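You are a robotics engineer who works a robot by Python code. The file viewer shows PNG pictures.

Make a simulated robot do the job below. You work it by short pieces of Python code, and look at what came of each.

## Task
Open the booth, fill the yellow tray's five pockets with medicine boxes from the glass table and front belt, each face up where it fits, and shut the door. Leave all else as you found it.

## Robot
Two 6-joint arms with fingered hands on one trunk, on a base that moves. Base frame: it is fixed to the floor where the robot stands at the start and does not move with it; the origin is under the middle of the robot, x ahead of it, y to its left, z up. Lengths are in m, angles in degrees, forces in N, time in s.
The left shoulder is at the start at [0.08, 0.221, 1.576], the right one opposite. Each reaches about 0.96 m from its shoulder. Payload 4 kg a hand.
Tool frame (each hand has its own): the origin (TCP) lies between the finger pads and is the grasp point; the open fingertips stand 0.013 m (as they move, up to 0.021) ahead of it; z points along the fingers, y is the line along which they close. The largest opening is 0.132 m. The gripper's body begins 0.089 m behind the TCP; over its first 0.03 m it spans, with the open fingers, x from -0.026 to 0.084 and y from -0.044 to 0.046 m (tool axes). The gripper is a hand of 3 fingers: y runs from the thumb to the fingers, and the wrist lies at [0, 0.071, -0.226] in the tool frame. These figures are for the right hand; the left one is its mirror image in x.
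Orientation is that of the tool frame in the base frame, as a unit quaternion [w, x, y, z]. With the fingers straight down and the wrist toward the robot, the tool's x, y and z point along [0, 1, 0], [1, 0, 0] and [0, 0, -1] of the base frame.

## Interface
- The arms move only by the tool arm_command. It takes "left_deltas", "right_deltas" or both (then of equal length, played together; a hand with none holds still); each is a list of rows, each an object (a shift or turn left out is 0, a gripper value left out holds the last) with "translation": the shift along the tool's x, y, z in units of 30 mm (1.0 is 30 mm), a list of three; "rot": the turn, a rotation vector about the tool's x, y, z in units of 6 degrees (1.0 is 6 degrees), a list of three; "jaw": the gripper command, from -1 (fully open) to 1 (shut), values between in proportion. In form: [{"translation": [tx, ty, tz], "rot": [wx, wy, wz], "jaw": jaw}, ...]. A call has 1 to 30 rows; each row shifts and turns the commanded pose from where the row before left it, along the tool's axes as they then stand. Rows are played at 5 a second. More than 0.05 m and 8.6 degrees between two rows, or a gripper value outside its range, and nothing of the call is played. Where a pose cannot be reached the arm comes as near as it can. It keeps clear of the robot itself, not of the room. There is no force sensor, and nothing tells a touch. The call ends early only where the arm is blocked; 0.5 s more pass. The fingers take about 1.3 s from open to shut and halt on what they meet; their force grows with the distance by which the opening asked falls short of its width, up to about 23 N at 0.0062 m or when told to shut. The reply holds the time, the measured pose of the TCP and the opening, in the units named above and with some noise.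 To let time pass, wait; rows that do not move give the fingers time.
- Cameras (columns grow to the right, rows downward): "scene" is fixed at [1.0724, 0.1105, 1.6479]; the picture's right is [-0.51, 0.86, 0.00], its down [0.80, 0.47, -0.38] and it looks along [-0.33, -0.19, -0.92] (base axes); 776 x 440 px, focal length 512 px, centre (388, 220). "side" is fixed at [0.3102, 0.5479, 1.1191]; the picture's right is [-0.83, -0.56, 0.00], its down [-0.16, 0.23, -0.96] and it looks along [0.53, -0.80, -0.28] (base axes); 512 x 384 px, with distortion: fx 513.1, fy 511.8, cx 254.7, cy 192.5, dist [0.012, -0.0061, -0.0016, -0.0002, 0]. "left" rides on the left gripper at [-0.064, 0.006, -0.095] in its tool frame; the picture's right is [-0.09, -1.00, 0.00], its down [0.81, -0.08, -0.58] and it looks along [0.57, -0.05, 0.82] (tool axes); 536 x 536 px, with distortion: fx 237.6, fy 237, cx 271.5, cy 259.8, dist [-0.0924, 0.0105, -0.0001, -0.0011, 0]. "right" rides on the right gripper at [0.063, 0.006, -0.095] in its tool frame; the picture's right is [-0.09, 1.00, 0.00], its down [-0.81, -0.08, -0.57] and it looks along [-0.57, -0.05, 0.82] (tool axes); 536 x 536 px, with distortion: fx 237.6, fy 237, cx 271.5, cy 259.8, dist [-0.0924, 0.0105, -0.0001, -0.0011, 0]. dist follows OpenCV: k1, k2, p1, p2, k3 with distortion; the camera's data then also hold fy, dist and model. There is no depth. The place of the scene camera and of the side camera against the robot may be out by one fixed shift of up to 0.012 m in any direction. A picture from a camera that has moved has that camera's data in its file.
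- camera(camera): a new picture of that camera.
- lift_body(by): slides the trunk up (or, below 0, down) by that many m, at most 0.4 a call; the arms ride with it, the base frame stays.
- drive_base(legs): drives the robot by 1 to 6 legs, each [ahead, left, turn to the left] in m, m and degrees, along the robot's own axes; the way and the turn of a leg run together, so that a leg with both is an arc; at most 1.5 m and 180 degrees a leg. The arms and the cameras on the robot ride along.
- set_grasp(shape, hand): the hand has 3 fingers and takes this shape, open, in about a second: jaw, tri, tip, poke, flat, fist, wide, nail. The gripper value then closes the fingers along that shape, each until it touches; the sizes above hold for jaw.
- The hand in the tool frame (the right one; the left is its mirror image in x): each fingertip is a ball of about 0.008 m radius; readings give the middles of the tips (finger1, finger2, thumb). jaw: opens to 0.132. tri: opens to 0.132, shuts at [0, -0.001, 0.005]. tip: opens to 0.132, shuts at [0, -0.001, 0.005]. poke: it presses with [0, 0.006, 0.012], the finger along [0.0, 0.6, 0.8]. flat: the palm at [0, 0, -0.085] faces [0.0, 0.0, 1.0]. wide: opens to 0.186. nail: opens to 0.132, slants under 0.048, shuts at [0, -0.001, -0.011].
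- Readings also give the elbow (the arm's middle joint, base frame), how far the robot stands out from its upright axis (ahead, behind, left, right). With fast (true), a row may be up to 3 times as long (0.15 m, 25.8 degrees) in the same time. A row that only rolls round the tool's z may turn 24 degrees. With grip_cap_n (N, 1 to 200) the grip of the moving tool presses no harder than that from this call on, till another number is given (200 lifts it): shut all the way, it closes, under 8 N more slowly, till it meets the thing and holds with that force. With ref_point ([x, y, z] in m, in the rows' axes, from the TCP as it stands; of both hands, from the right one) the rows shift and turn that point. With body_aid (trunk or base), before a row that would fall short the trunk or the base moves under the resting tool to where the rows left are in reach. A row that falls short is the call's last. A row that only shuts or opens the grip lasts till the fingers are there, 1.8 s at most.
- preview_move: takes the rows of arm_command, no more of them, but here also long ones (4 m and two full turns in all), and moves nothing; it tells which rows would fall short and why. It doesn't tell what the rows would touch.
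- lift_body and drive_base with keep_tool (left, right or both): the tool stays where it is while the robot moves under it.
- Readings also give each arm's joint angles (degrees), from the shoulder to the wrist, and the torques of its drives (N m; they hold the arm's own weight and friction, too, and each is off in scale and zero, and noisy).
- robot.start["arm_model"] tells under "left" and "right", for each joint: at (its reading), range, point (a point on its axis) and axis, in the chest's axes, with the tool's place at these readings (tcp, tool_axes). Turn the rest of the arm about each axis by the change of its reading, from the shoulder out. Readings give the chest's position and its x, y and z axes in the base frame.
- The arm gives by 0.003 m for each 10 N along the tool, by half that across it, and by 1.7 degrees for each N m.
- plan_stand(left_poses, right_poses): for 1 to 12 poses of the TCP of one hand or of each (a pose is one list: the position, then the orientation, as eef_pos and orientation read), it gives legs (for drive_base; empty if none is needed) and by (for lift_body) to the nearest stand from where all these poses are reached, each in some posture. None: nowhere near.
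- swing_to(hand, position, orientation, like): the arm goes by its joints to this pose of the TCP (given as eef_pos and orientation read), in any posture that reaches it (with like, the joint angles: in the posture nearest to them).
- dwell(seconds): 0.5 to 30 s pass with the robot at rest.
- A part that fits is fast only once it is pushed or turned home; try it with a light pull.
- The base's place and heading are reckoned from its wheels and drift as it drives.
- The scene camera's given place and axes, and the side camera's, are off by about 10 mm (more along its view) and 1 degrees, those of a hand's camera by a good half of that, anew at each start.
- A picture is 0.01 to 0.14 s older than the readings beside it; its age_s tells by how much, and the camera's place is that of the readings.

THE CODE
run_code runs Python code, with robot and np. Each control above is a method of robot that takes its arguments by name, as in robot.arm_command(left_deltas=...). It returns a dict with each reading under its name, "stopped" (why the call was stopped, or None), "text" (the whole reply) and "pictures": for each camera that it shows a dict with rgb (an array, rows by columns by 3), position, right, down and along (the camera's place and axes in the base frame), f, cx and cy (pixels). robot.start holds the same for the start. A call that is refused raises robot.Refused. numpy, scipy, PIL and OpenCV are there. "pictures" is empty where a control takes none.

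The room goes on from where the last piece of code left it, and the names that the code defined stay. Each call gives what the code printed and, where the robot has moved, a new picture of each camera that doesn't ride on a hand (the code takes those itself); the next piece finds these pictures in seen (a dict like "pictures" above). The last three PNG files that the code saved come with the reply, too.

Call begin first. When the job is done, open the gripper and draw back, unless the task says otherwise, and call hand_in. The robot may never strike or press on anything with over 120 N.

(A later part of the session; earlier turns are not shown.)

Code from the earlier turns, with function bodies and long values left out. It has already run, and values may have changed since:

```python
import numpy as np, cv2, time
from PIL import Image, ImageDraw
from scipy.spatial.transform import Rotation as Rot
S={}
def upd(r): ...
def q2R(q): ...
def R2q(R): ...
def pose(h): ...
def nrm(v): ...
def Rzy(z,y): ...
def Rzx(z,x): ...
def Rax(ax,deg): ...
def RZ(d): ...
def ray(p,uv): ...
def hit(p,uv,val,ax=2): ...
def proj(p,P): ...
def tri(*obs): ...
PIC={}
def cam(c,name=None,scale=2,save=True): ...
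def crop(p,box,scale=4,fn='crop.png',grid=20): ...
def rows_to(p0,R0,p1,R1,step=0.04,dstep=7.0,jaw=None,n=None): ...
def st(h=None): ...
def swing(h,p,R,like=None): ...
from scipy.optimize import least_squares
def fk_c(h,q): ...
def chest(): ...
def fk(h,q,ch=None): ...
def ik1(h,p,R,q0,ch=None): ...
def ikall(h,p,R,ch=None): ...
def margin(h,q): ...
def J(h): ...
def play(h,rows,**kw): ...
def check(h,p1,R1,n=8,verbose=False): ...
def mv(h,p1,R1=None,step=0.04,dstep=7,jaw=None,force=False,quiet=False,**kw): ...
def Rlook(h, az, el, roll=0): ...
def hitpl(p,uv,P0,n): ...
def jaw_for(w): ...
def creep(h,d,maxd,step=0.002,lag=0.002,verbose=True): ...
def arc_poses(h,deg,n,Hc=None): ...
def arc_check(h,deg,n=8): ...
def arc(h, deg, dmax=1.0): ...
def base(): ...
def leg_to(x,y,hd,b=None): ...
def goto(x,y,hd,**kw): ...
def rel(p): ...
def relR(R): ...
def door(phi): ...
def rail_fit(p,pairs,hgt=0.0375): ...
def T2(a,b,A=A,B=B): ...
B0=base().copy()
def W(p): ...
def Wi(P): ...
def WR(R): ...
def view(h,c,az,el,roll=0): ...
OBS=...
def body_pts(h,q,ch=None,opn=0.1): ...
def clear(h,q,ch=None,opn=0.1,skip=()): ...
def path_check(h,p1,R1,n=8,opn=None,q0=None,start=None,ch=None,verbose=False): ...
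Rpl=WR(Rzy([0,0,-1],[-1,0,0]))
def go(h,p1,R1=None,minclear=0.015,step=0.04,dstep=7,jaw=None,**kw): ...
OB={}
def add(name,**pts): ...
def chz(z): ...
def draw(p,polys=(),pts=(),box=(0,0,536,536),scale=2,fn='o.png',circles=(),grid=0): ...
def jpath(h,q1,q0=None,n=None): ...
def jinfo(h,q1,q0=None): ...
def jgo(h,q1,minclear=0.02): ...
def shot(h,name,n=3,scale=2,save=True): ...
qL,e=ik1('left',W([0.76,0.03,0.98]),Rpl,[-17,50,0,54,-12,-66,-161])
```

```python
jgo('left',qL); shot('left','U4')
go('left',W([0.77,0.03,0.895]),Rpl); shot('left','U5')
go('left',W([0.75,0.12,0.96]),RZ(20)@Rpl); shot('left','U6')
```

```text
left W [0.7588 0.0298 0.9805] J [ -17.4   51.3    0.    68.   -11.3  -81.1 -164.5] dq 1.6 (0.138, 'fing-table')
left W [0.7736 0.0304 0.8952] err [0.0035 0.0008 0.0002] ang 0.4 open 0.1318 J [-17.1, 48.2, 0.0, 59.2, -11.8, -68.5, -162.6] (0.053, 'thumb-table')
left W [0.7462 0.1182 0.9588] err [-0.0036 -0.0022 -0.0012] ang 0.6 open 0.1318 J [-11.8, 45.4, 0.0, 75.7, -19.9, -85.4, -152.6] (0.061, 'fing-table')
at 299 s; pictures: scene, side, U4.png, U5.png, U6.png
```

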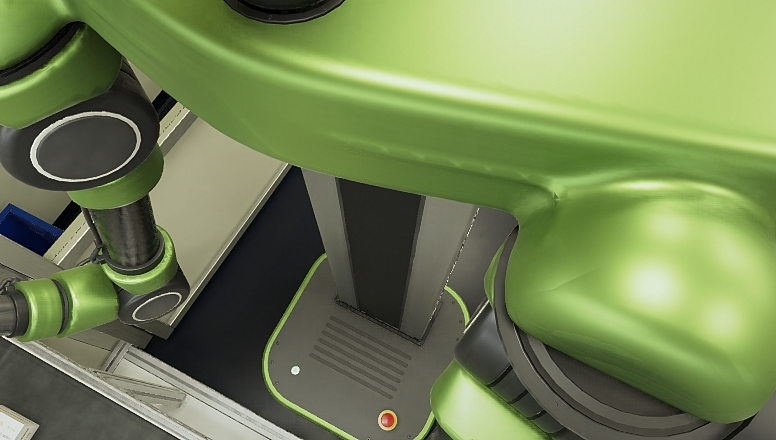

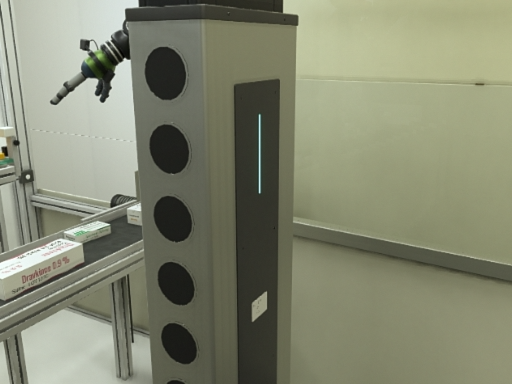

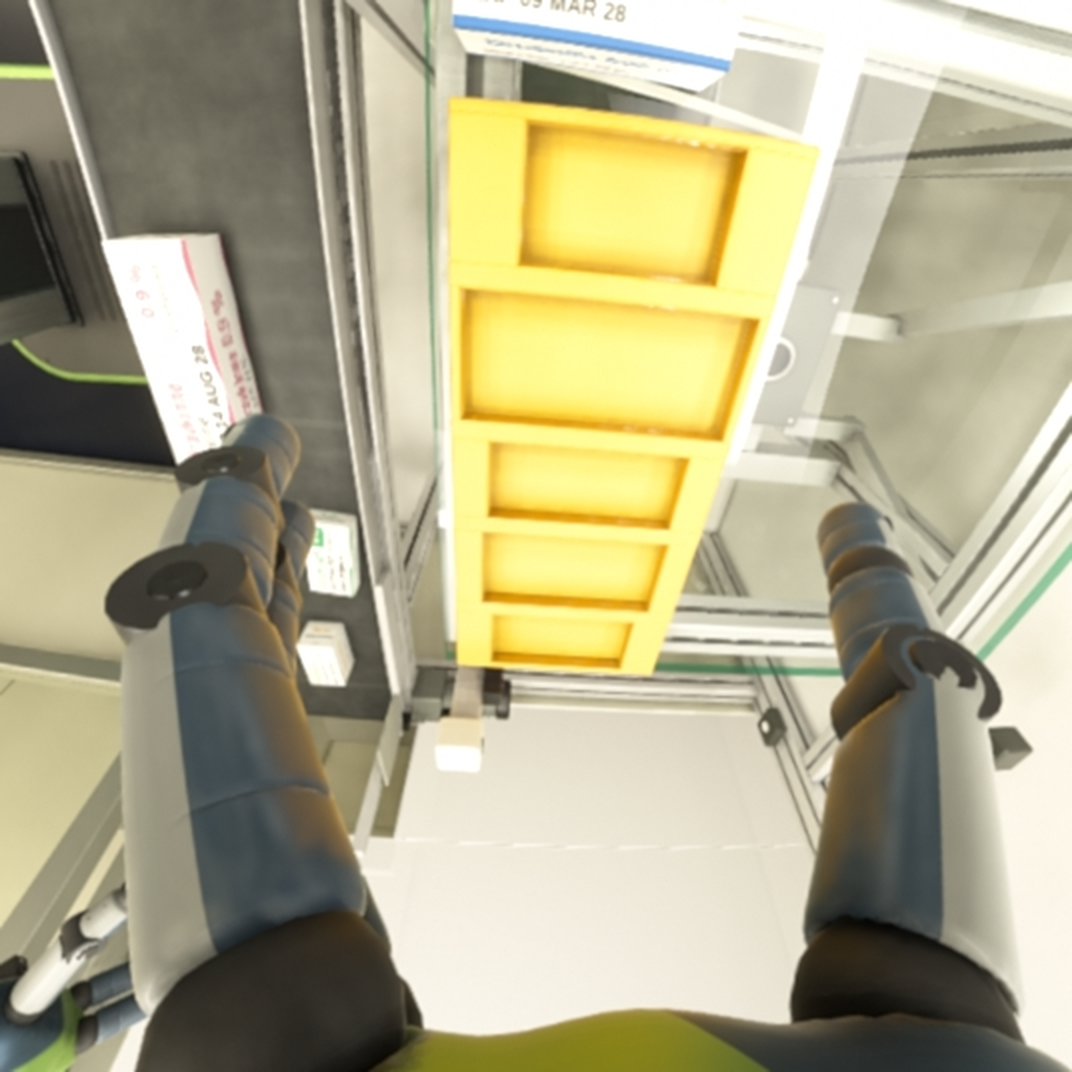

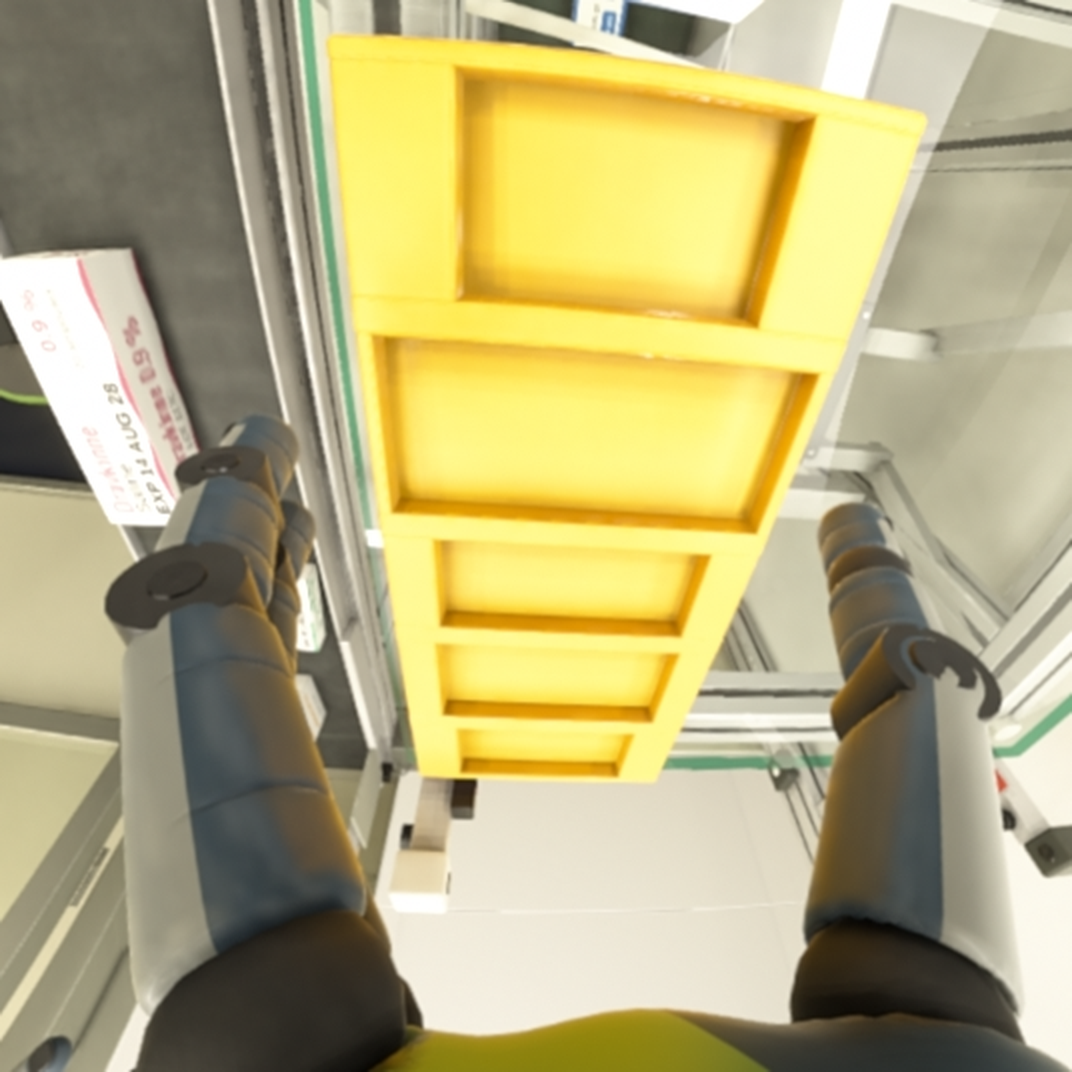

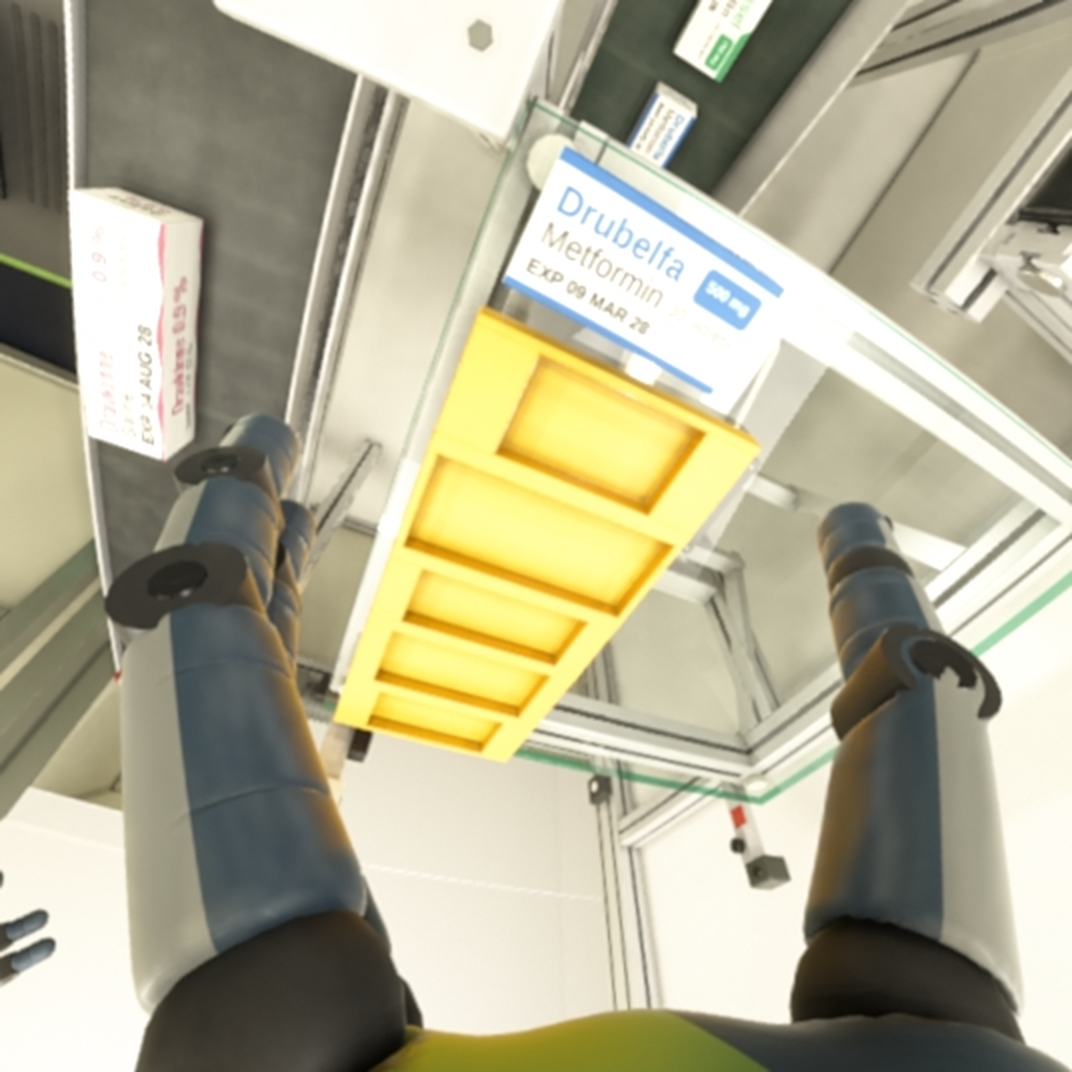

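```python
go('left',W([0.68,0.27,1.0]),RZ(45)@Rpl)
go('right',*view('right',[0.66,-0.2,1.15],0,-80))
qR,e=ik1('right',W([0.76,-0.05,0.98]),Rpl,[-17,50,0,54,-12,-66,-161]); print(qR,e)
print(jinfo('right',qR))
```

```text
left W [0.6805 0.2719 1.    ] err [0.0003 0.0019 0.    ] ang 0.4 open 0.1318 J [0.4, 40.5, 0.0, 93.4, -27.3, -101.7, -148.5] (0.096, 'cam-scan')
right W [ 0.6826 -0.194   1.0389] err [ 0.     -0.      0.0006] ang 0.2 open 0.1314 J [5.5, 25.5, 0.0, 116.0, 44.0, -97.1, 91.3] (0.133, 'wrist-rdoor')
[ -15.6791   50.9051    0.       68.5114  -10.0465  -80.592  -166.3165] 3.3840579130584387e-09
{'n': 41, 'clear': (0.137, 'fing-table'), 'lo': array([ 0.6778, -0.1928,  0.98  ]), 'hi': array([0.7988, 0.0089, 1.1145])}
at 302 s; pictures: scene, side
```

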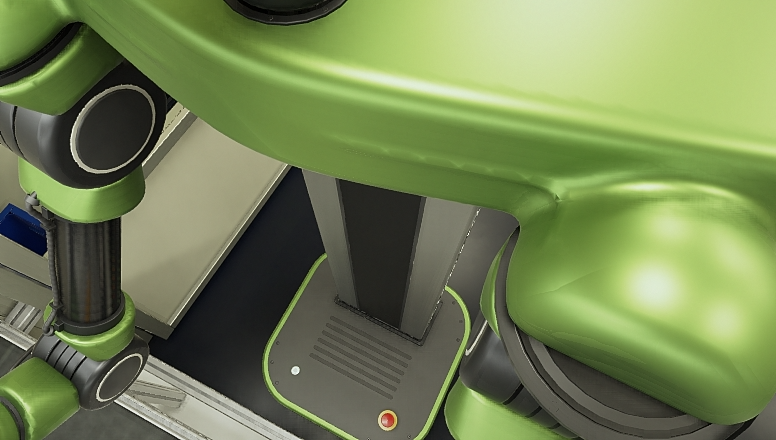

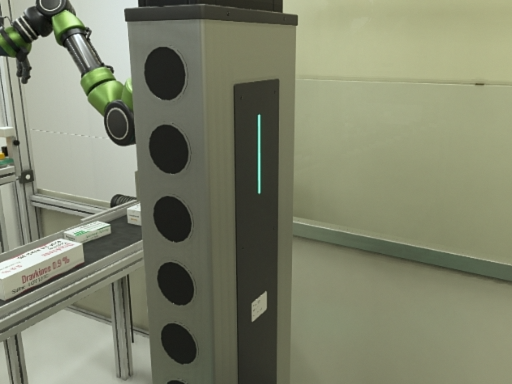

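```python
jgo('right',qR); shot('right','T4')
go('right',W([0.77,-0.09,0.895]),Rpl); shot('right','T5')
go('right',W([0.75,-0.12,0.95]),RZ(-25)@Rpl); shot('right','T6')
```

```text
right W [ 0.7579 -0.0489  0.9814] J [ -15.9   50.     0.    71.    -9.8  -81.8 -166.5] dq 2.5 (0.137, 'fing-table')
right W [ 0.7688 -0.0899  0.895 ] err [-0.0012 -0.      0.    ] ang 0.5 open 0.1314 J [-12.0, 45.5, 0.0, 64.5, -7.8, -71.2, -168.4] (0.053, 'thumb-table')
right W [ 0.7486 -0.121   0.952 ] err [-0.0012 -0.0012  0.002 ] ang 0.5 open 0.1314 J [-12.2, 45.9, 0.0, 73.4, -23.0, -85.5, -147.6] (0.059, 'thumb-table')
at 319 s; pictures: scene, side, T4.png, T5.png, T6.png
```

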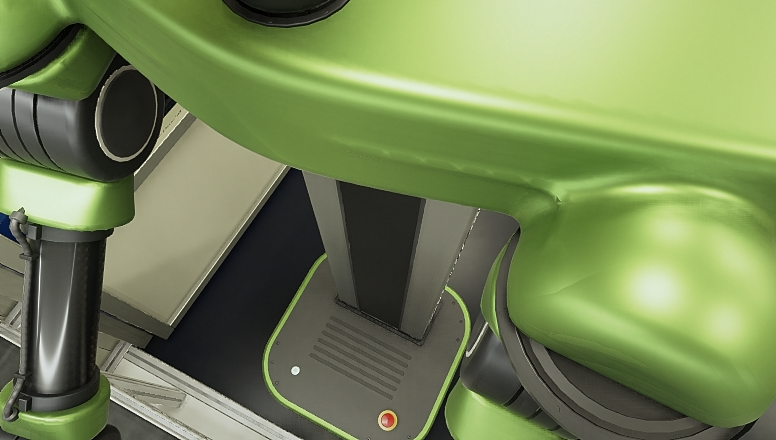

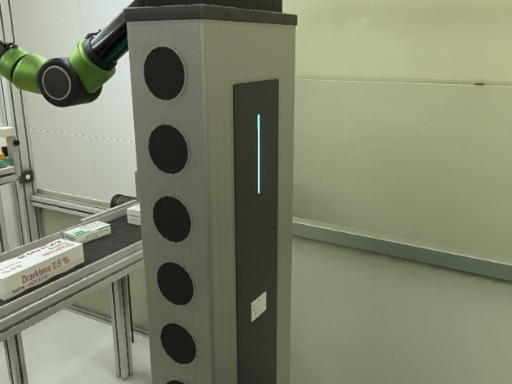

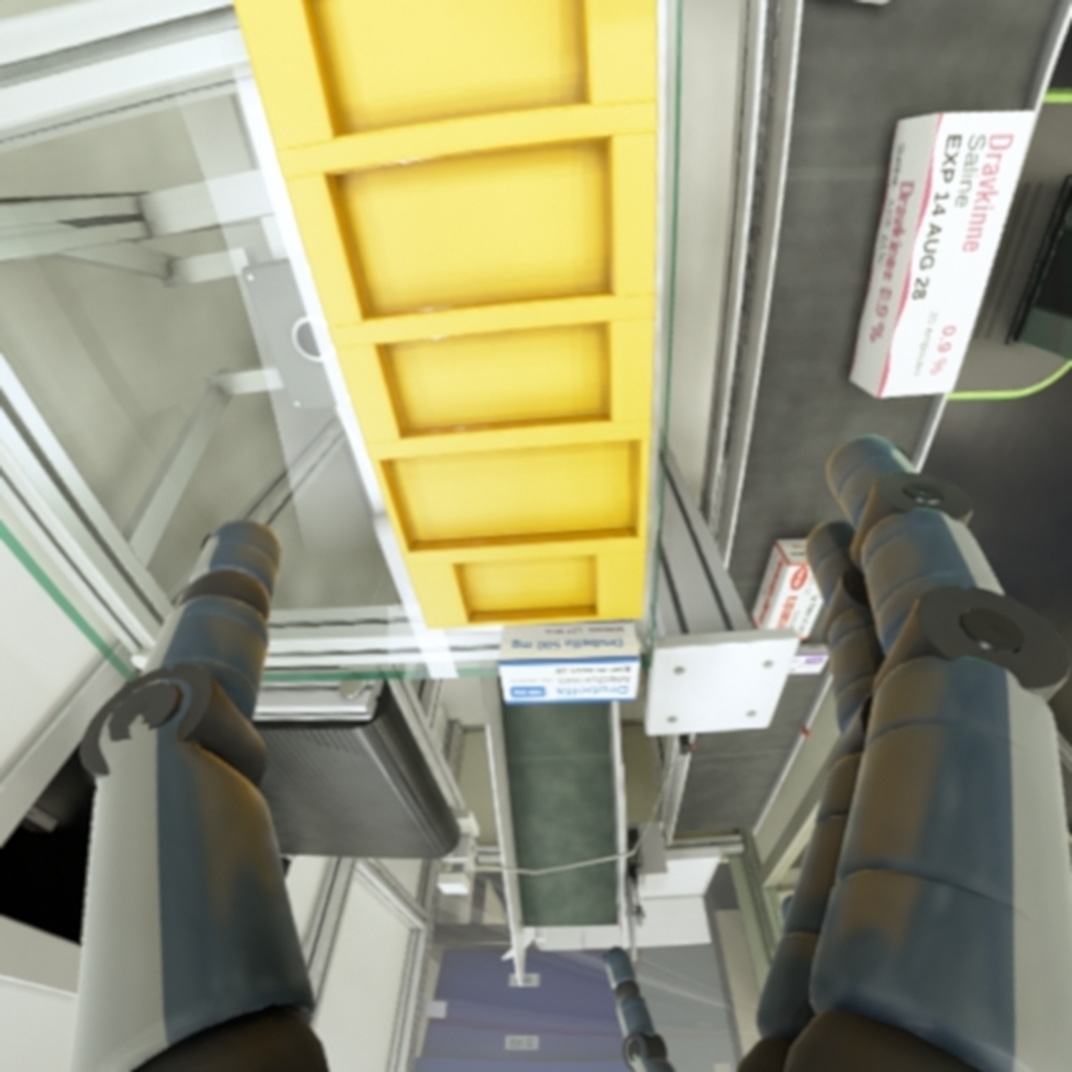

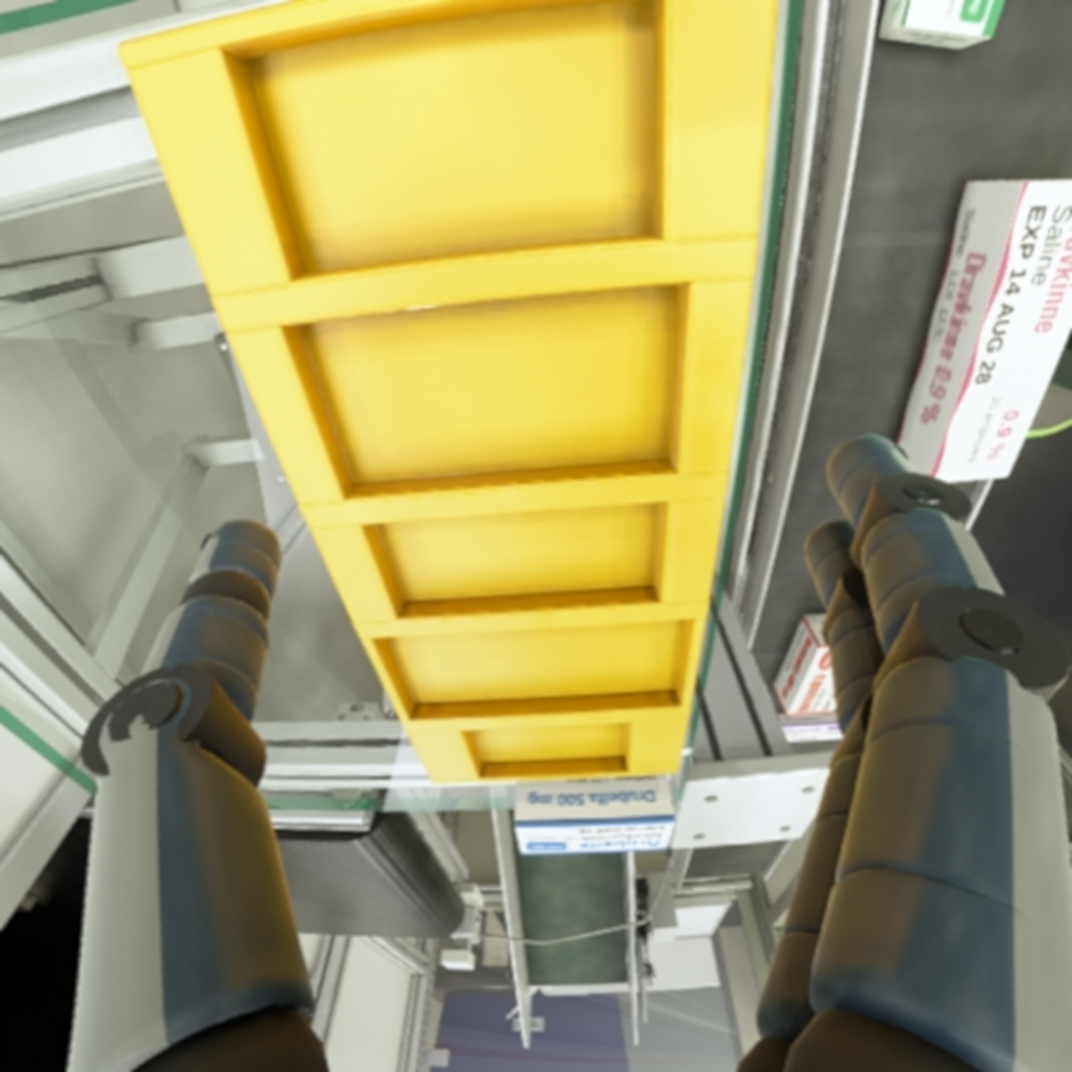

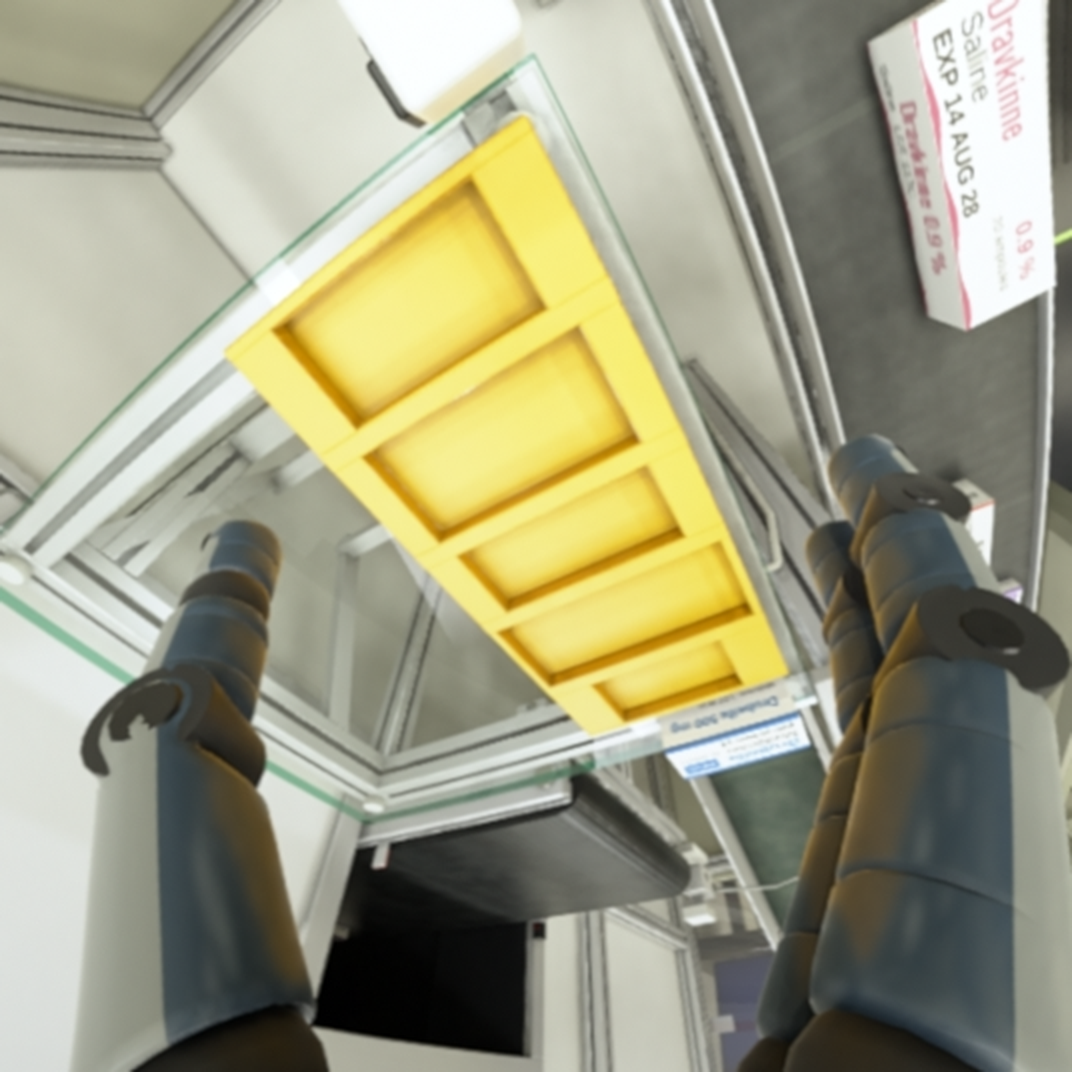

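```python
def addq(name,order,**qs):
    for k,pts in qs.items():
        for o,v in zip(order,pts):
            if v: add(name,**{k+o:v})
oL=['FL','BL','BR','FR']; oR=['BR','FR','FL','BL']; oU=['BL','BR','FR','FL']
addq('U4',oL,o=[(450,99),(818,148),(652,675),(459,664)],p1=[(528,120),(747,151),(717,286),(519,265)],p2=[(461,288),(760,319),(723,441),(461,420)],p3=[(489,442),(689,458),(669,529),(488,517)],p4=[(483,532),(668,545),(647,611),(483,601)],p5=[(493,614),(633,623),(620,669),(492,661)])
addq('U5',oL,o=[(330,36),(926,115),(655,783),(421,776)],p1=[(455,67),(817,116),(759,327),(457,300)],p2=[(370,334),(822,374),(755,534),(390,513)],p3=[(434,540),(711,555),(680,637),(441,627)],p4=[(437,643),(679,653),(651,723),(444,715)],p5=[(457,728),(631,734),(617,776),(461,772)])
addq('U6',oL,o=[(483,308),(759,445),(506,762),(335,721)],p1=[(540,354),(706,433),(648,516),(497,451)],p2=[(438,454),(674,546),(616,617),(404,546)],p3=[(423,569),(588,623),(554,665),(403,618)],p4=[(393,631),(549,677),(517,717),(374,679)],p5=[(381,691),(501,723),(481,751),(369,724)],b=[(566,147),(783,287),(709,395),(502,283)])
addq('T4',oR,p5=[0,0,(590,103),(333,137)],p4=[(324,174),(610,137),(613,293),(363,320)],p3=[(376,344),(609,321),(611,419),(399,438)],p2=[(379,461),(641,439),(638,536),(407,552)],p1=[(453,563),(597,554),(597,615),(469,622)],o=[0,0,(643,619),(427,629)],b=[(499,660),(640,655),(636,699),(505,702)])
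addq('T5',oR,o=[(120,47),0,(680,772),(432,782)],p5=[(222,49),0,(663,238),(291,279)],p4=[(281,326),(690,282),(677,472),(344,499)],p3=[(362,525),(668,502),(658,600),(399,618)],p2=[(372,638),(696,618),(678,705),(410,720)],p1=[(462,731),(630,723),(627,771),(479,777)])
addq('T6',oR,o=[(225,354),(525,116),(786,676),(592,735)],p5=[(271,330),(471,176),(546,310),(357,430)],p4=[(364,457),(580,326),(640,442),(440,542)],p3=[(459,556),(649,466),(681,535),(507,611)],p2=[(498,633),(720,541),(752,613),(553,687)],p1=[(593,686),(721,640),(742,685),(625,722)])
addq('U1',oU,o=[(493,328),(997,389),(1025,617),(472,594)],p1=[(497,377),(596,386),(588,540),(487,535)],p2=[(616,347),(722,360),(725,596),(609,591)],p3=[(741,384),(816,393),0,(745,569)],p4=[(833,391),(915,401),0,0],p5=[(932,416),(997,423),(1012,575),(948,573)],b=[(361,384),(457,392),(433,582),(329,571)],v=[0,0,(98,918),(58,908)])
addq('U2',oU,o=[(315,423),(762,278),(901,424),(418,673)],p1=[(341,459),(436,425),(503,560),(399,607)],p2=[(438,388),(535,353),(659,541),(549,595)],p3=[(563,365),(628,343),(728,474),(662,508)],p4=[(642,335),(710,313),(816,437),(747,471)],p5=[(730,316),(779,301),(872,397),(823,423)])
addq('U3',oU,o=[(324,216),(910,422),0,0],p1=[(310,268),(406,298),(342,462),0],p2=[(444,262),(564,301),(474,561),(345,519)],p3=[(578,335),(666,366),(605,571),(508,538)],p4=[(691,370),(794,408),(737,620),(627,584)],p5=[(811,430),(894,463),0,(763,613)],b=[(152,241),(238,269),(150,457),(65,417)])
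for n_,v in dict(T1=(975,152),G2=(484,69),G3=(491,68),U1=(1049,269),U2=(750,208),B1=(1008,272),U4=(764,727),U6=(594,788)).items(): add(n_,bolt=v)
for n_,v in dict(T3=(968,172),U1=(988,63),U2=(613,77),U3=(1044,41),U6=(737,846),B1=(948,135)).items(): add(n_,knob=v)
for n_,v in dict(G1=(234,839),P1=(410,875),P2=(519,779),B1=(574,834)).items():
    if n_!='G1': add(n_,estop=v)
add('T4',plBRs=(680,670),plFRs=(769,664),plBLs=(672,719),plFLs=(751,713)); add('U6',plBRs=(481,35)); add('U3',plBRs=(64,502),plFRs=(19,632)); add('U2',plBRs=(98,928)); add('U1',plBRs=(306,651))
add('T1',gFR=(877,842),gFL=(748,844),gBL=(747,786),gBR=(877,782)); add('U3',gFL=(659,860),gFR=(759,895),gBR=(781,843))
add('U3',rFR=(107,754)); add('T2',rFR=(372,952))
# nominal camera in tool frame
NOM={}
for h in ('left','right'):
    ps_=[p for p in PIC.values() if p.get('hand')==h]
    t=np.mean([p['R'].T@(p['position']-p['tcp']) for p in ps_],0)
    Rm=Rot.from_matrix([p['R'].T@np.column_stack([p['right'],p['down'],p['along']]) for p in ps_]).mean().as_matrix(); NOM[h]=(t,Rm); print(h,t)
def toolpose(p):
    # average of TCP readings and the pose implied by the picture data
    t,Rm=NOM[p['hand']]; R2=Rot.from_matrix(np.column_stack([p['right'],p['down'],p['along']])).as_matrix()@Rm.T
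    R=Rot.from_matrix([p['R'],R2]).mean().as_matrix(); return (p['tcp']+p['position']-R2@t)/2,R
def mkcam(p,he,dv=np.zeros(6)):
    h=p['hand']; t,Rm=NOM[h]; P,R=p.get('tp') or p.setdefault('tp',toolpose(p))
    P=P+dv[:3]; R=Rot.from_rotvec(dv[3:]).as_matrix()@R
    Rc=R@Rot.from_rotvec(he[3:]).as_matrix()@Rm; q=dict(p); q.update(position=P+R@(t+he[:3]),right=Rc[:,0],down=Rc[:,1],along=Rc[:,2],tcp=P,R=R); return q
views=sorted({n for o in OB.values() for n in o}); 
free=[k for k in OB if len(OB[k])>1 and not(k[0]=='o' or k[0]=='p' and k[1].isdigit()) and k[0] not in 'bgsrv' or k=='bolt']
SG={'BL':(1,1),'BR':(1,-1),'FR':(-1,-1),'FL':(-1,1)}
def rect(cx,cy,yaw,a,b,z,c): s=SG[c]; return W([cx,cy,z])+RZ(B0[2]+yaw)@np.array([s[0]*a/2,s[1]*b/2,0])
P0={'tray':[0.773,-0.04,0,0.845,0.149,0.334],'pk':[0.137,0.089,0.054, 0.066,0.14,0.065, -0.003,0.109,0.049, -0.068,0.114,0.059, -0.135,0.097,0.051],
 'b':[0.751,0.166,0,0.095,0.045,0.867],'g':[0.515,-0.287,-5,0.057,0.113,0.638],'s':[0.476,-0.475,2,0.052,0.089,0.655],'r':[0.473,0.315,-2,0.062,0.135,0.657],'v':[0.436,0.465,-2,0.105,0.045,0.641],'z':[0.615,0.828],
 'heL':[0]*6,'heR':[0]*6}
for v in views: P0['v_'+v]=[0]*6
for k in free: P0['x_'+k]=list(tri(*[(PIC[n],uv) for n,uv in OB[k].items()])[0])
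keys=list(P0); off=np.cumsum([0]+[len(P0[k]) for k in keys])
def unp(x): return {k:x[off[i]:off[i+1]] for i,k in enumerate(keys)}
def point(k,P):
    if k in free: return P['x_'+k]
    if k[0]=='o': t=P['tray']; return rect(t[0],t[1],t[2],t[4],t[5],t[3],k[1:])
    if k[0]=='p':
        t=P['tray']; cy,a,b=P['pk'][3*(int(k[1])-1):3*int(k[1])]; c=np.array([t[0],t[1]])+RZ(t[2])[:2,:2]@[0,cy]; return rect(c[0],c[1],t[2],a,b,t[3],k[2:])
    b=P[k[0]]; z=b[5] if len(k)==3 else (P['z'][1] if k[0]=='b' else P['z'][0]); return rect(*b[:5],z,k[1:3])
byv={v:[(k,OB[k][v]) for k in OB if v in OB[k]] for v in views}
TIPS=[]
def resid(x,rep=False):
    P=unp(x); r=[]; pts={k:point(k,P) for k in OB}
    for v in views:
        p=PIC[v]; c=mkcam(p,P['heL' if p['hand']=='left' else 'heR'],P['v_'+v])
        e=proj(c,[pts[k] for k,_ in byv[v]])-np.array([uv for _,uv in byv[v]]); r+=list(e.ravel()/0.6)
        r+=list(P['v_'+v][:3]/0.0006)+list(P['v_'+v][3:]/np.radians(0.12))
        if rep: print(v,'rms',np.sqrt((e**2).mean()).round(2),'dv',(P['v_'+v][:3]*1000).round(1),np.degrees(P['v_'+v][3:]).round(2),[(k,ee.round(1).tolist()) for (k,_),ee in zip(byv[v],e) if np.abs(ee).max()>1.8])
    for v,i,uv in TIPS:
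        p=PIC[v]; c=mkcam(p,P['heL' if p['hand']=='left' else 'heR']); r+=list((proj(c,c['tcp']+c['R']@p['tips'][i])[0]-uv)/1.5)
    for k in ('heL','heR'): r+=list(P[k][:3]/0.008)+list(P[k][3:]/np.radians(1))
    return np.array(r)
t0=time.time()
x0=np.concatenate([P0[k] for k in keys]).astype(float)
sol=least_squares(resid,x0,loss='soft_l1',f_scale=2,x_scale='jac',max_nfev=25); PP=unp(sol.x); print(time.time()-t0)
resid(sol.x,True)
for k in ['tray','b','g','s','r','v','z']: print(k,PP[k])
print(PP['pk'].reshape(5,3))
for k in('heL','heR'): print(k,PP[k][:3]*1000,np.degrees(PP[k][3:]))
```

```text
left [-0.0634  0.0059 -0.0946]
right [ 0.0638  0.0058 -0.0957]
46.268033504486084
B1 rms 0.52 dv [-0.   0.1  0.1] [ 0.11 -0.06 -0.03] []
G1 rms 0.61 dv [-0.1  0.3 -0.1] [-0.    0.    0.03] []
G2 rms 0.56 dv [-0.   0.4  0.4] [ 0.02 -0.09  0.02] [('sFL', [2.0, -0.2])]
G3 rms 0.48 dv [ 0.1 -0.5 -0.2] [ 0.03 -0.04 -0.03] []
P1 rms 0.52 dv [0.1 0.5 0. ] [ 0.12 -0.01 -0.01] []
P2 rms 0.39 dv [ 0.2 -0.   0.2] [-0.01  0.03 -0.03] []
T1 rms 0.64 dv [ 0.1 -0.2 -0.2] [ 0.01 -0.04  0.03] [('gBL', [1.4, -2.8])]
T2 rms 0.35 dv [ 0.1 -0.2  0.1] [-0.    0.08  0.02] []
T3 rms 0.58 dv [-0.2 -0.4  0.4] [ 0.   -0.06 -0.01] [('p1BL', [-2.5, -1.0])]
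T4 rms 0.44 dv [-0.1 -0.2  0.1] [0.04 0.06 0.01] []
T5 rms 0.57 dv [-0.1  0.4 -0. ] [0.06 0.05 0.01] []
T6 rms 0.6 dv [ 0.7 -0.1 -0.5] [-0.   -0.04  0.  ] []
U1 rms 0.48 dv [ 0.1  0.  -0.2] [0.03 0.05 0.02] []
U2 rms 12.32 dv [-0.  -0.8 -0.7] [-0.11  0.04 -0.09] [('oFL', [-1.8, -0.0]), ('plBRs', [82.1, -38.0])]
U3 rms 0.46 dv [-0.9  0.3  0.1] [0.04 0.02 0.07] [('bFL', [-0.3, 2.0])]
U4 rms 0.35 dv [0.4 0.2 0.1] [-0.03 -0.11  0.02] []
U5 rms 0.57 dv [-0.4 -0.1 -0.7] [-0.06  0.05  0.03] []
U6 rms 0.62 dv [-0.   0.2  1.2] [ 0.04 -0.01  0.08] [('oFL', [-1.0, 2.3])]
tray [ 0.7817 -0.0371  0.486   0.8442  0.1477  0.3308]
b [ 0.7579  0.1681 -1.363   0.0945  0.0483  0.8637]
g [ 0.5213 -0.2905 -4.687   0.0535  0.1105  0.6417]
s [ 0.4861 -0.4726  2.4676  0.0497  0.0857  0.66  ]
r [ 0.4746  0.3231 -2.231   0.0607  0.134   0.6599]
v [ 0.4381  0.4774 -4.4399  0.1044  0.0437  0.6371]
z [0.6169 0.8305]
[[ 0.1337  0.0882  0.0529]
 [ 0.0639  0.1381  0.0636]
 [-0.0036  0.1079  0.0479]
 [-0.0685  0.113   0.058 ]
 [-0.1348  0.0982  0.051 ]]
heL [-1.7639  8.3407  1.7037] [ 0.33   -0.1131 -0.0366]
heR [2.9531 1.4984 9.8486] [ 0.6329  0.0978 -0.3525]
at 319 s; pictures: none, as the robot has not moved
```

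```python
del OB['plBRs']['U2']; byv={v:[(k,OB[k][v]) for k in OB if v in OB[k]] for v in views}
HE={'left':PP['heL'].copy(),'right':PP['heR'].copy()}
def C(nm):
    p=PIC[nm] if isinstance(nm,str) else nm
    return mkcam(p,HE[p['hand']],PP.get('v_'+nm,np.zeros(6)) if isinstance(nm,str) else np.zeros(6))
def pocket_poly(k,dz=0):
    return [point(f'p{k}{c}',PP)+[0,0,dz] for c in ('BL','BR','FR','FL','BL')]
for nm in ['U5','T5']:
    p=C(nm)
    draw(p,polys=[(pocket_poly(k),(255,0,0)) for k in range(1,6)]+[(pocket_poly(k,-0.010),(0,0,255)) for k in range(1,6)],circles=[(p['tcp']+p['R']@t,0.008,(255,0,0)) for t in p['tips']],box=(80,0,480,400),scale=3,fn=nm+'o.png')
```

```text
at 319 s; pictures: U5o.png, T5o.png
```

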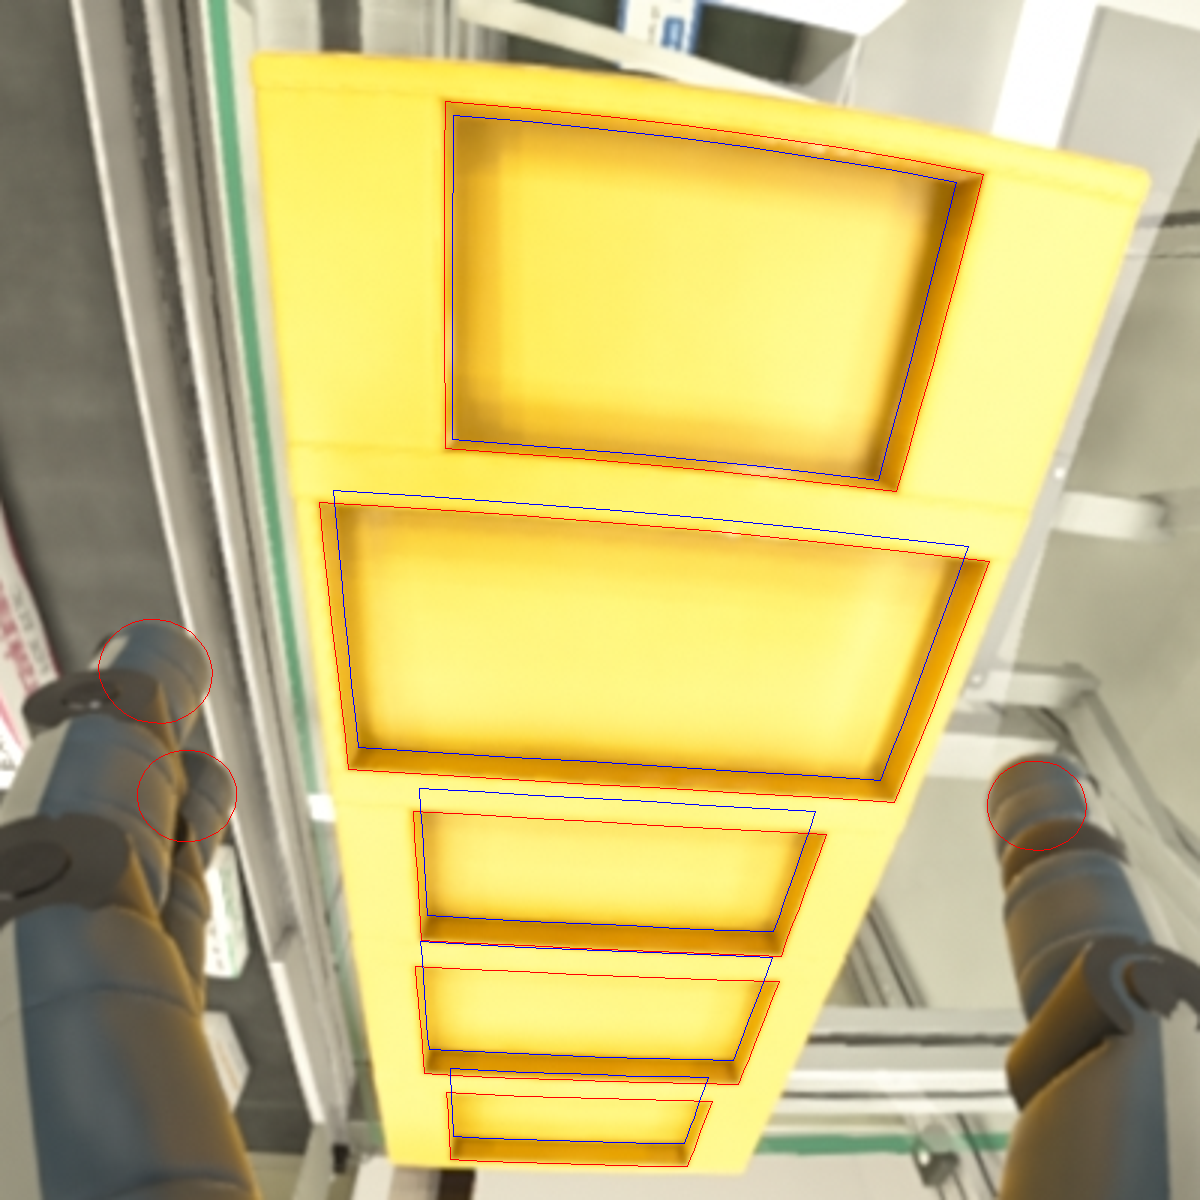

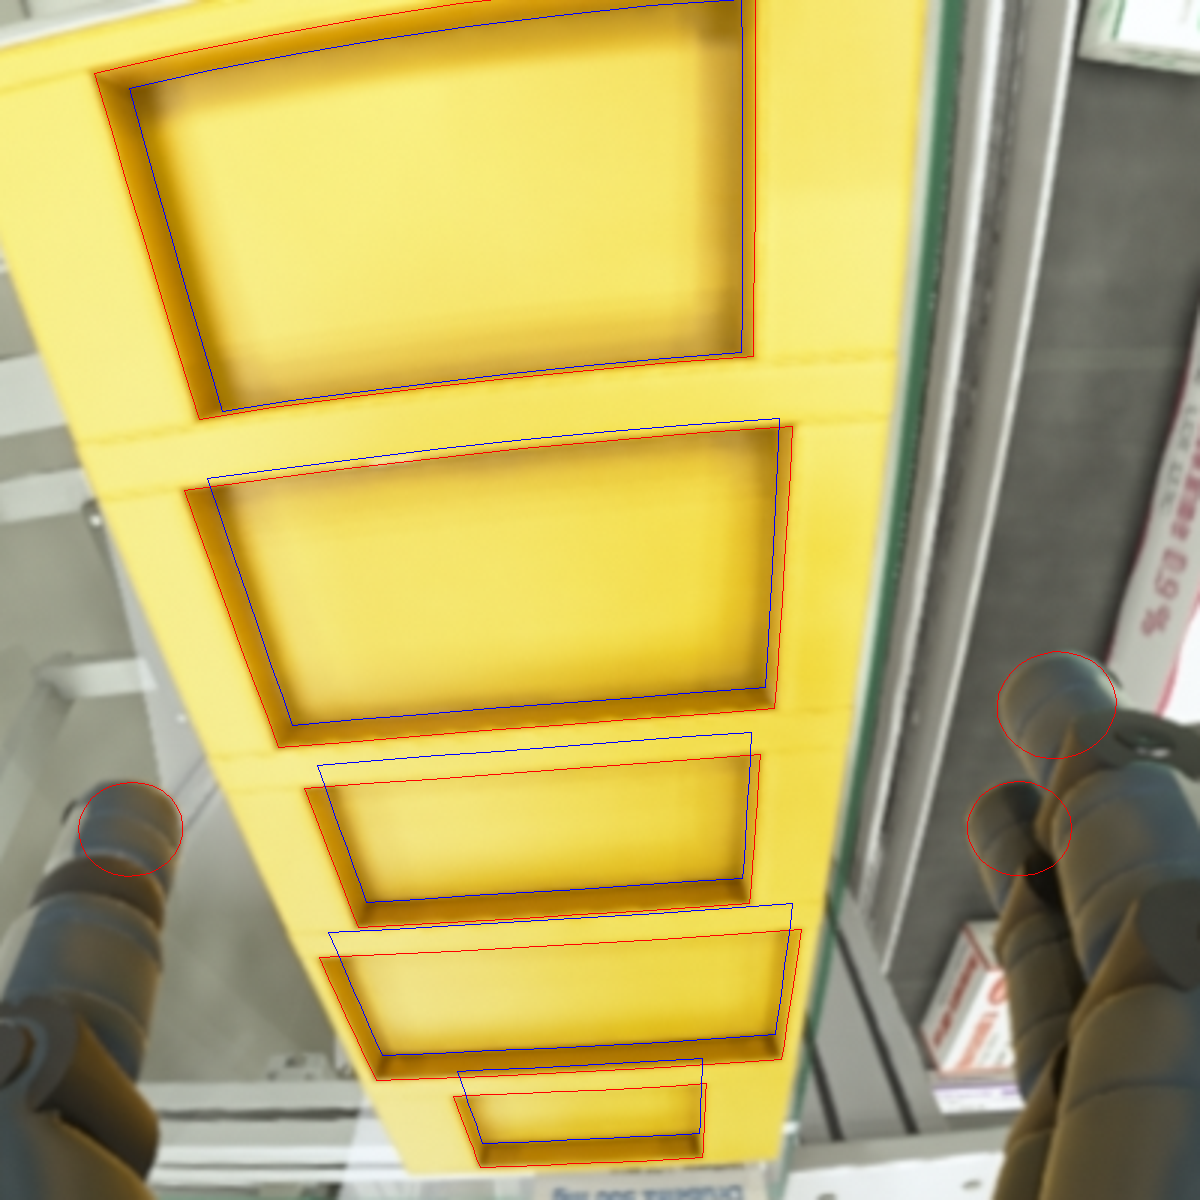

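```python
def h2(nm,uv,z): return Wi(hit(C(nm),(uv[0]/2-.25,uv[1]/2-.25),z))
for z in (0.617,0.63,0.64):
    print(z,'front top inner',h2('G1',(540,832),z)[0],h2('G2',(700,890),z)[0],h2('P2',(560,757),z)[0],h2('U1',(480,962),z)[0],'outer',h2('G1',(540,841),z)[0],h2('U1',(480,974),z)[0],h2('P2',(555,768),z)[0])
    print(z,'rear',h2('G1',(400,461),z)[0],h2('G1',(400,443),z)[0],h2('G2',(300,612),z)[0],h2('G2',(290,592),z)[0],h2('U1',(480,755),z)[0],h2('U1',(480,747),z)[0])
crop(PIC['G2'],(280,380,440,520),6,'a.png')
def grasp_pose(k,dirn,zc):
    b=PP[k]; y=RZ(B0[2]+b[2])@np.array(dirn,float); return W([b[0],b[1],zc+0.0045]),Rzy([0,0,-1],y)
for h,k,d,zc in [('left','v',[1,0,0],0.631),('left','v',[-1,0,0],0.631),('left','r',[0,-1,0],0.648),('right','g',[0,1,0],0.635),('right','s',[0,1,0],0.648)]:
    P,R=grasp_pose(k,d,zc)
    print(h,k,d,[(q.round(0).tolist(),clear(h,q,skip=[('fing','belt'),('thumb','belt')])) for q in ikall(h,P,R)])
```

```text
0.617 front top inner 0.3602662068114506 0.35922181620098526 0.35877134280338546 0.3643909170077821 outer 0.3551959367975954 0.35287533889063516 0.35154079496383683
0.617 rear 0.5696321098323895 0.5801558563338972 0.5735010336303936 0.5885661667397823 0.5570986770466636 0.5644776541191072
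0.63 front top inner 0.36767525821409763 0.3628390050809673 0.3641231811736829 0.3737321159527231 outer 0.36285898235792124 0.36253418105340185 0.3572488666348097
0.63 rear 0.566553018386798 0.576549579921633 0.5655980920917103 0.5798532899200356 0.561124266790229 0.5682997037539864
0.64 front top inner 0.3733745285238261 0.365621458065569 0.3682399799200656 0.3809176536026779 outer 0.3687536327889409 0.3699640596401453 0.36163969099709636
0.64 rear 0.5641844865055734 0.5737755211429683 0.559518906292723 0.5731510769817691 0.5642208742852792 0.5712397419346624
left v [1, 0, 0] []
left v [-1, 0, 0] [([43.0, 1.0, 0.0, 88.0, 32.0, -63.0, 125.0], (-0.019, 'fore-ldoor')), ([43.0, 1.0, 0.0, 88.0, -148.0, 63.0, -55.0], (-0.019, 'fore-ldoor'))]
left r [0, -1, 0] [([5.0, 1.0, 0.0, 91.0, -40.0, -87.0, -97.0], (0.03, 'wrist-plate')), ([5.0, 1.0, 0.0, 91.0, 140.0, 87.0, 83.0], (0.03, 'wrist-plate'))]
right g [0, 1, 0] [([-0.0, 10.0, 0.0, 78.0, -40.0, -91.0, -85.0], (0.082, 'wrist-table')), ([-0.0, 10.0, 0.0, 78.0, 140.0, 91.0, 95.0], (0.082, 'wrist-table'))]
right s [0, 1, 0] [([24.0, 9.0, 0.0, 81.0, -37.0, -73.0, -111.0], (0.063, 'thumb-hood')), ([24.0, 9.0, 0.0, 81.0, 143.0, 73.0, 69.0], (0.063, 'thumb-hood'))]
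at 319 s; pictures: a.png
```

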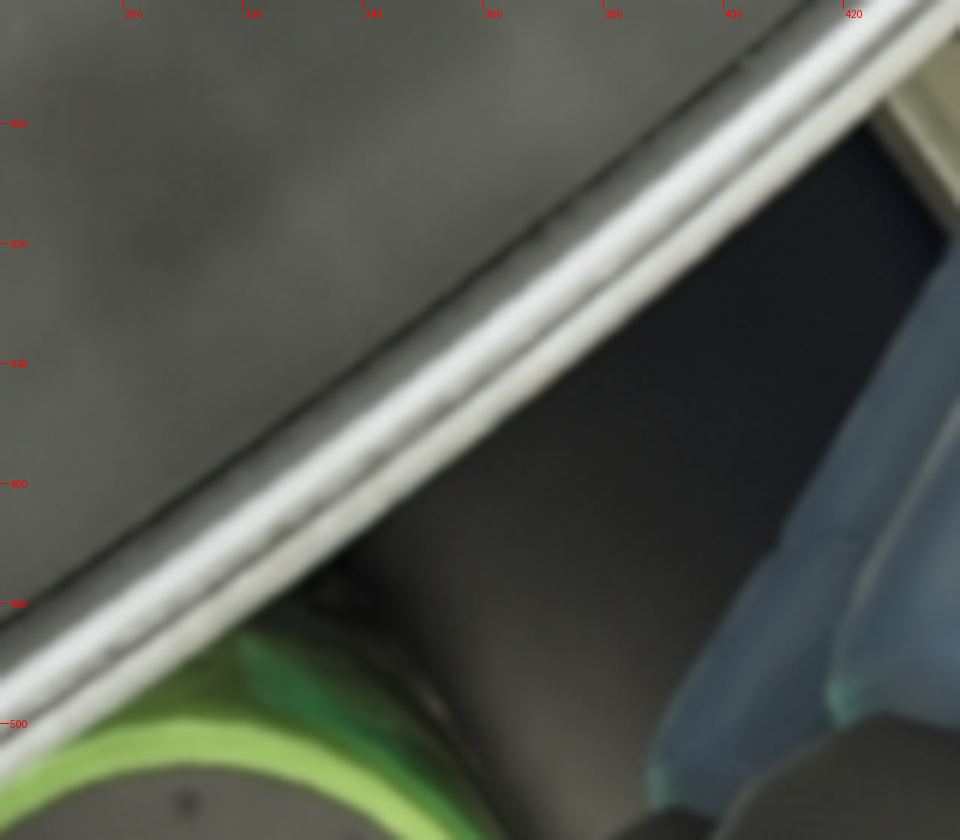

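```python
OBS['belt']=([0.33,-0.7,0.5],[0.58,1.1,0.617]); OBS['guide']=([0.566,-0.7,0.5],[0.58,1.1,0.637])
SK=[('fing','belt'),('thumb','belt'),('fing','table'),('thumb','table')]
def chw(dy,z,dx=0): c,Cc=chest(); return W([dx+0.004,dy,z]),Cc
for dy in (0,-0.07,-0.12):
  for z in (1.3,1.38,1.45):
    for d in ([1,0,0],[0,-1,0]):
        P,R=grasp_pose('v',d,0.631)
        q,e=ik1('left',P,R,[30,10,0,70,-20,-100,-30 if d[0] else -110],chw(dy,z))
        print(dy,z,d,q.round(0),round(e,4),clear('left',q,chw(dy,z),skip=SK))
```

```text
0 1.3 [1, 0, 0] [  30.   21.    0.   59.  -23. -112.  -37.] 0.0 (0.015, 'elbow-ldoor')
0 1.3 [0, -1, 0] [  28.    4.    0.   82.  -37.  -66. -113.] 0.0 (0.047, 'fore-ldoor')
0 1.38 [1, 0, 0] [ 30.  33.   0.  23. -22. -90. -28.] 0.0 (0.015, 'elbow-ldoor')
0 1.38 [0, -1, 0] [  28.    8.    0.   62.  -42.  -54. -102.] 0.0 (0.048, 'fore-ldoor')
0 1.45 [1, 0, 0] [ 31.  34.   0.  12. -22. -77. -24.] 0.0415 (0.014, 'elbow-ldoor')
0 1.45 [0, -1, 0] [ 28.  19.   0.  31. -56. -41. -82.] 0.0 (0.042, 'elbow-ldoor')
-0.07 1.3 [1, 0, 0] [  37.   29.    0.   45.  -26. -105.  -41.] 0.0 (0.04, 'elbow-ldoor')
-0.07 1.3 [0, -1, 0] [  36.   10.    0.   74.  -34.  -60. -119.] 0.0 (0.064, 'fore-ldoor')
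-0.07 1.38 [1, 0, 0] [ 37.  40.   0.  12. -25. -83. -31.] 0.0201 (0.038, 'elbow-ldoor')
-0.07 1.38 [0, -1, 0] [  36.   15.    0.   52.  -42.  -47. -107.] 0.0 (0.064, 'fore-ldoor')
-0.07 1.45 [1, 0, 0] [ 37.  35.   0.  12. -26. -75. -29.] 0.0632 (0.039, 'elbow-ldoor')
-0.07 1.45 [0, -1, 0] [ 36.  31.   0.  12. -67. -32. -74.] 0.0105 (0.057, 'elbow-ldoor')
-0.12 1.3 [1, 0, 0] [ 41.  40.   0.  25. -27. -95. -40.] 0.0 (0.054, 'elbow-ldoor')
-0.12 1.3 [0, -1, 0] [  41.   15.    0.   67.  -33.  -56. -123.] 0.0 (0.072, 'cam-ldoor')
-0.12 1.38 [1, 0, 0] [ 41.  41.   0.  12. -27. -80. -34.] 0.0391 (0.055, 'elbow-ldoor')
-0.12 1.38 [0, -1, 0] [  41.   22.    0.   41.  -43.  -41. -108.] 0.0 (0.072, 'cam-ldoor')
-0.12 1.45 [1, 0, 0] [ 42.  37.   0.  12. -28. -73. -31.] 0.0814 (0.036, 'thumb-ldoor')
-0.12 1.45 [0, -1, 0] [ 41.  32.   0.  12. -67. -28. -79.] 0.0283 (0.057, 'cam-ldoor')
at 319 s; pictures: none, as the robot has not moved
```

```python
from scipy.ndimage import map_coordinates, gaussian_filter
from matplotlib.path import Path as MPath
```

```text
Traceback (most recent call last):
  File "code71", line 3, in <module>
    from matplotlib.path import Path as MPath
ModuleNotFoundError: No module named 'matplotlib'
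at 319 s; pictures: none, as the robot has not moved
```

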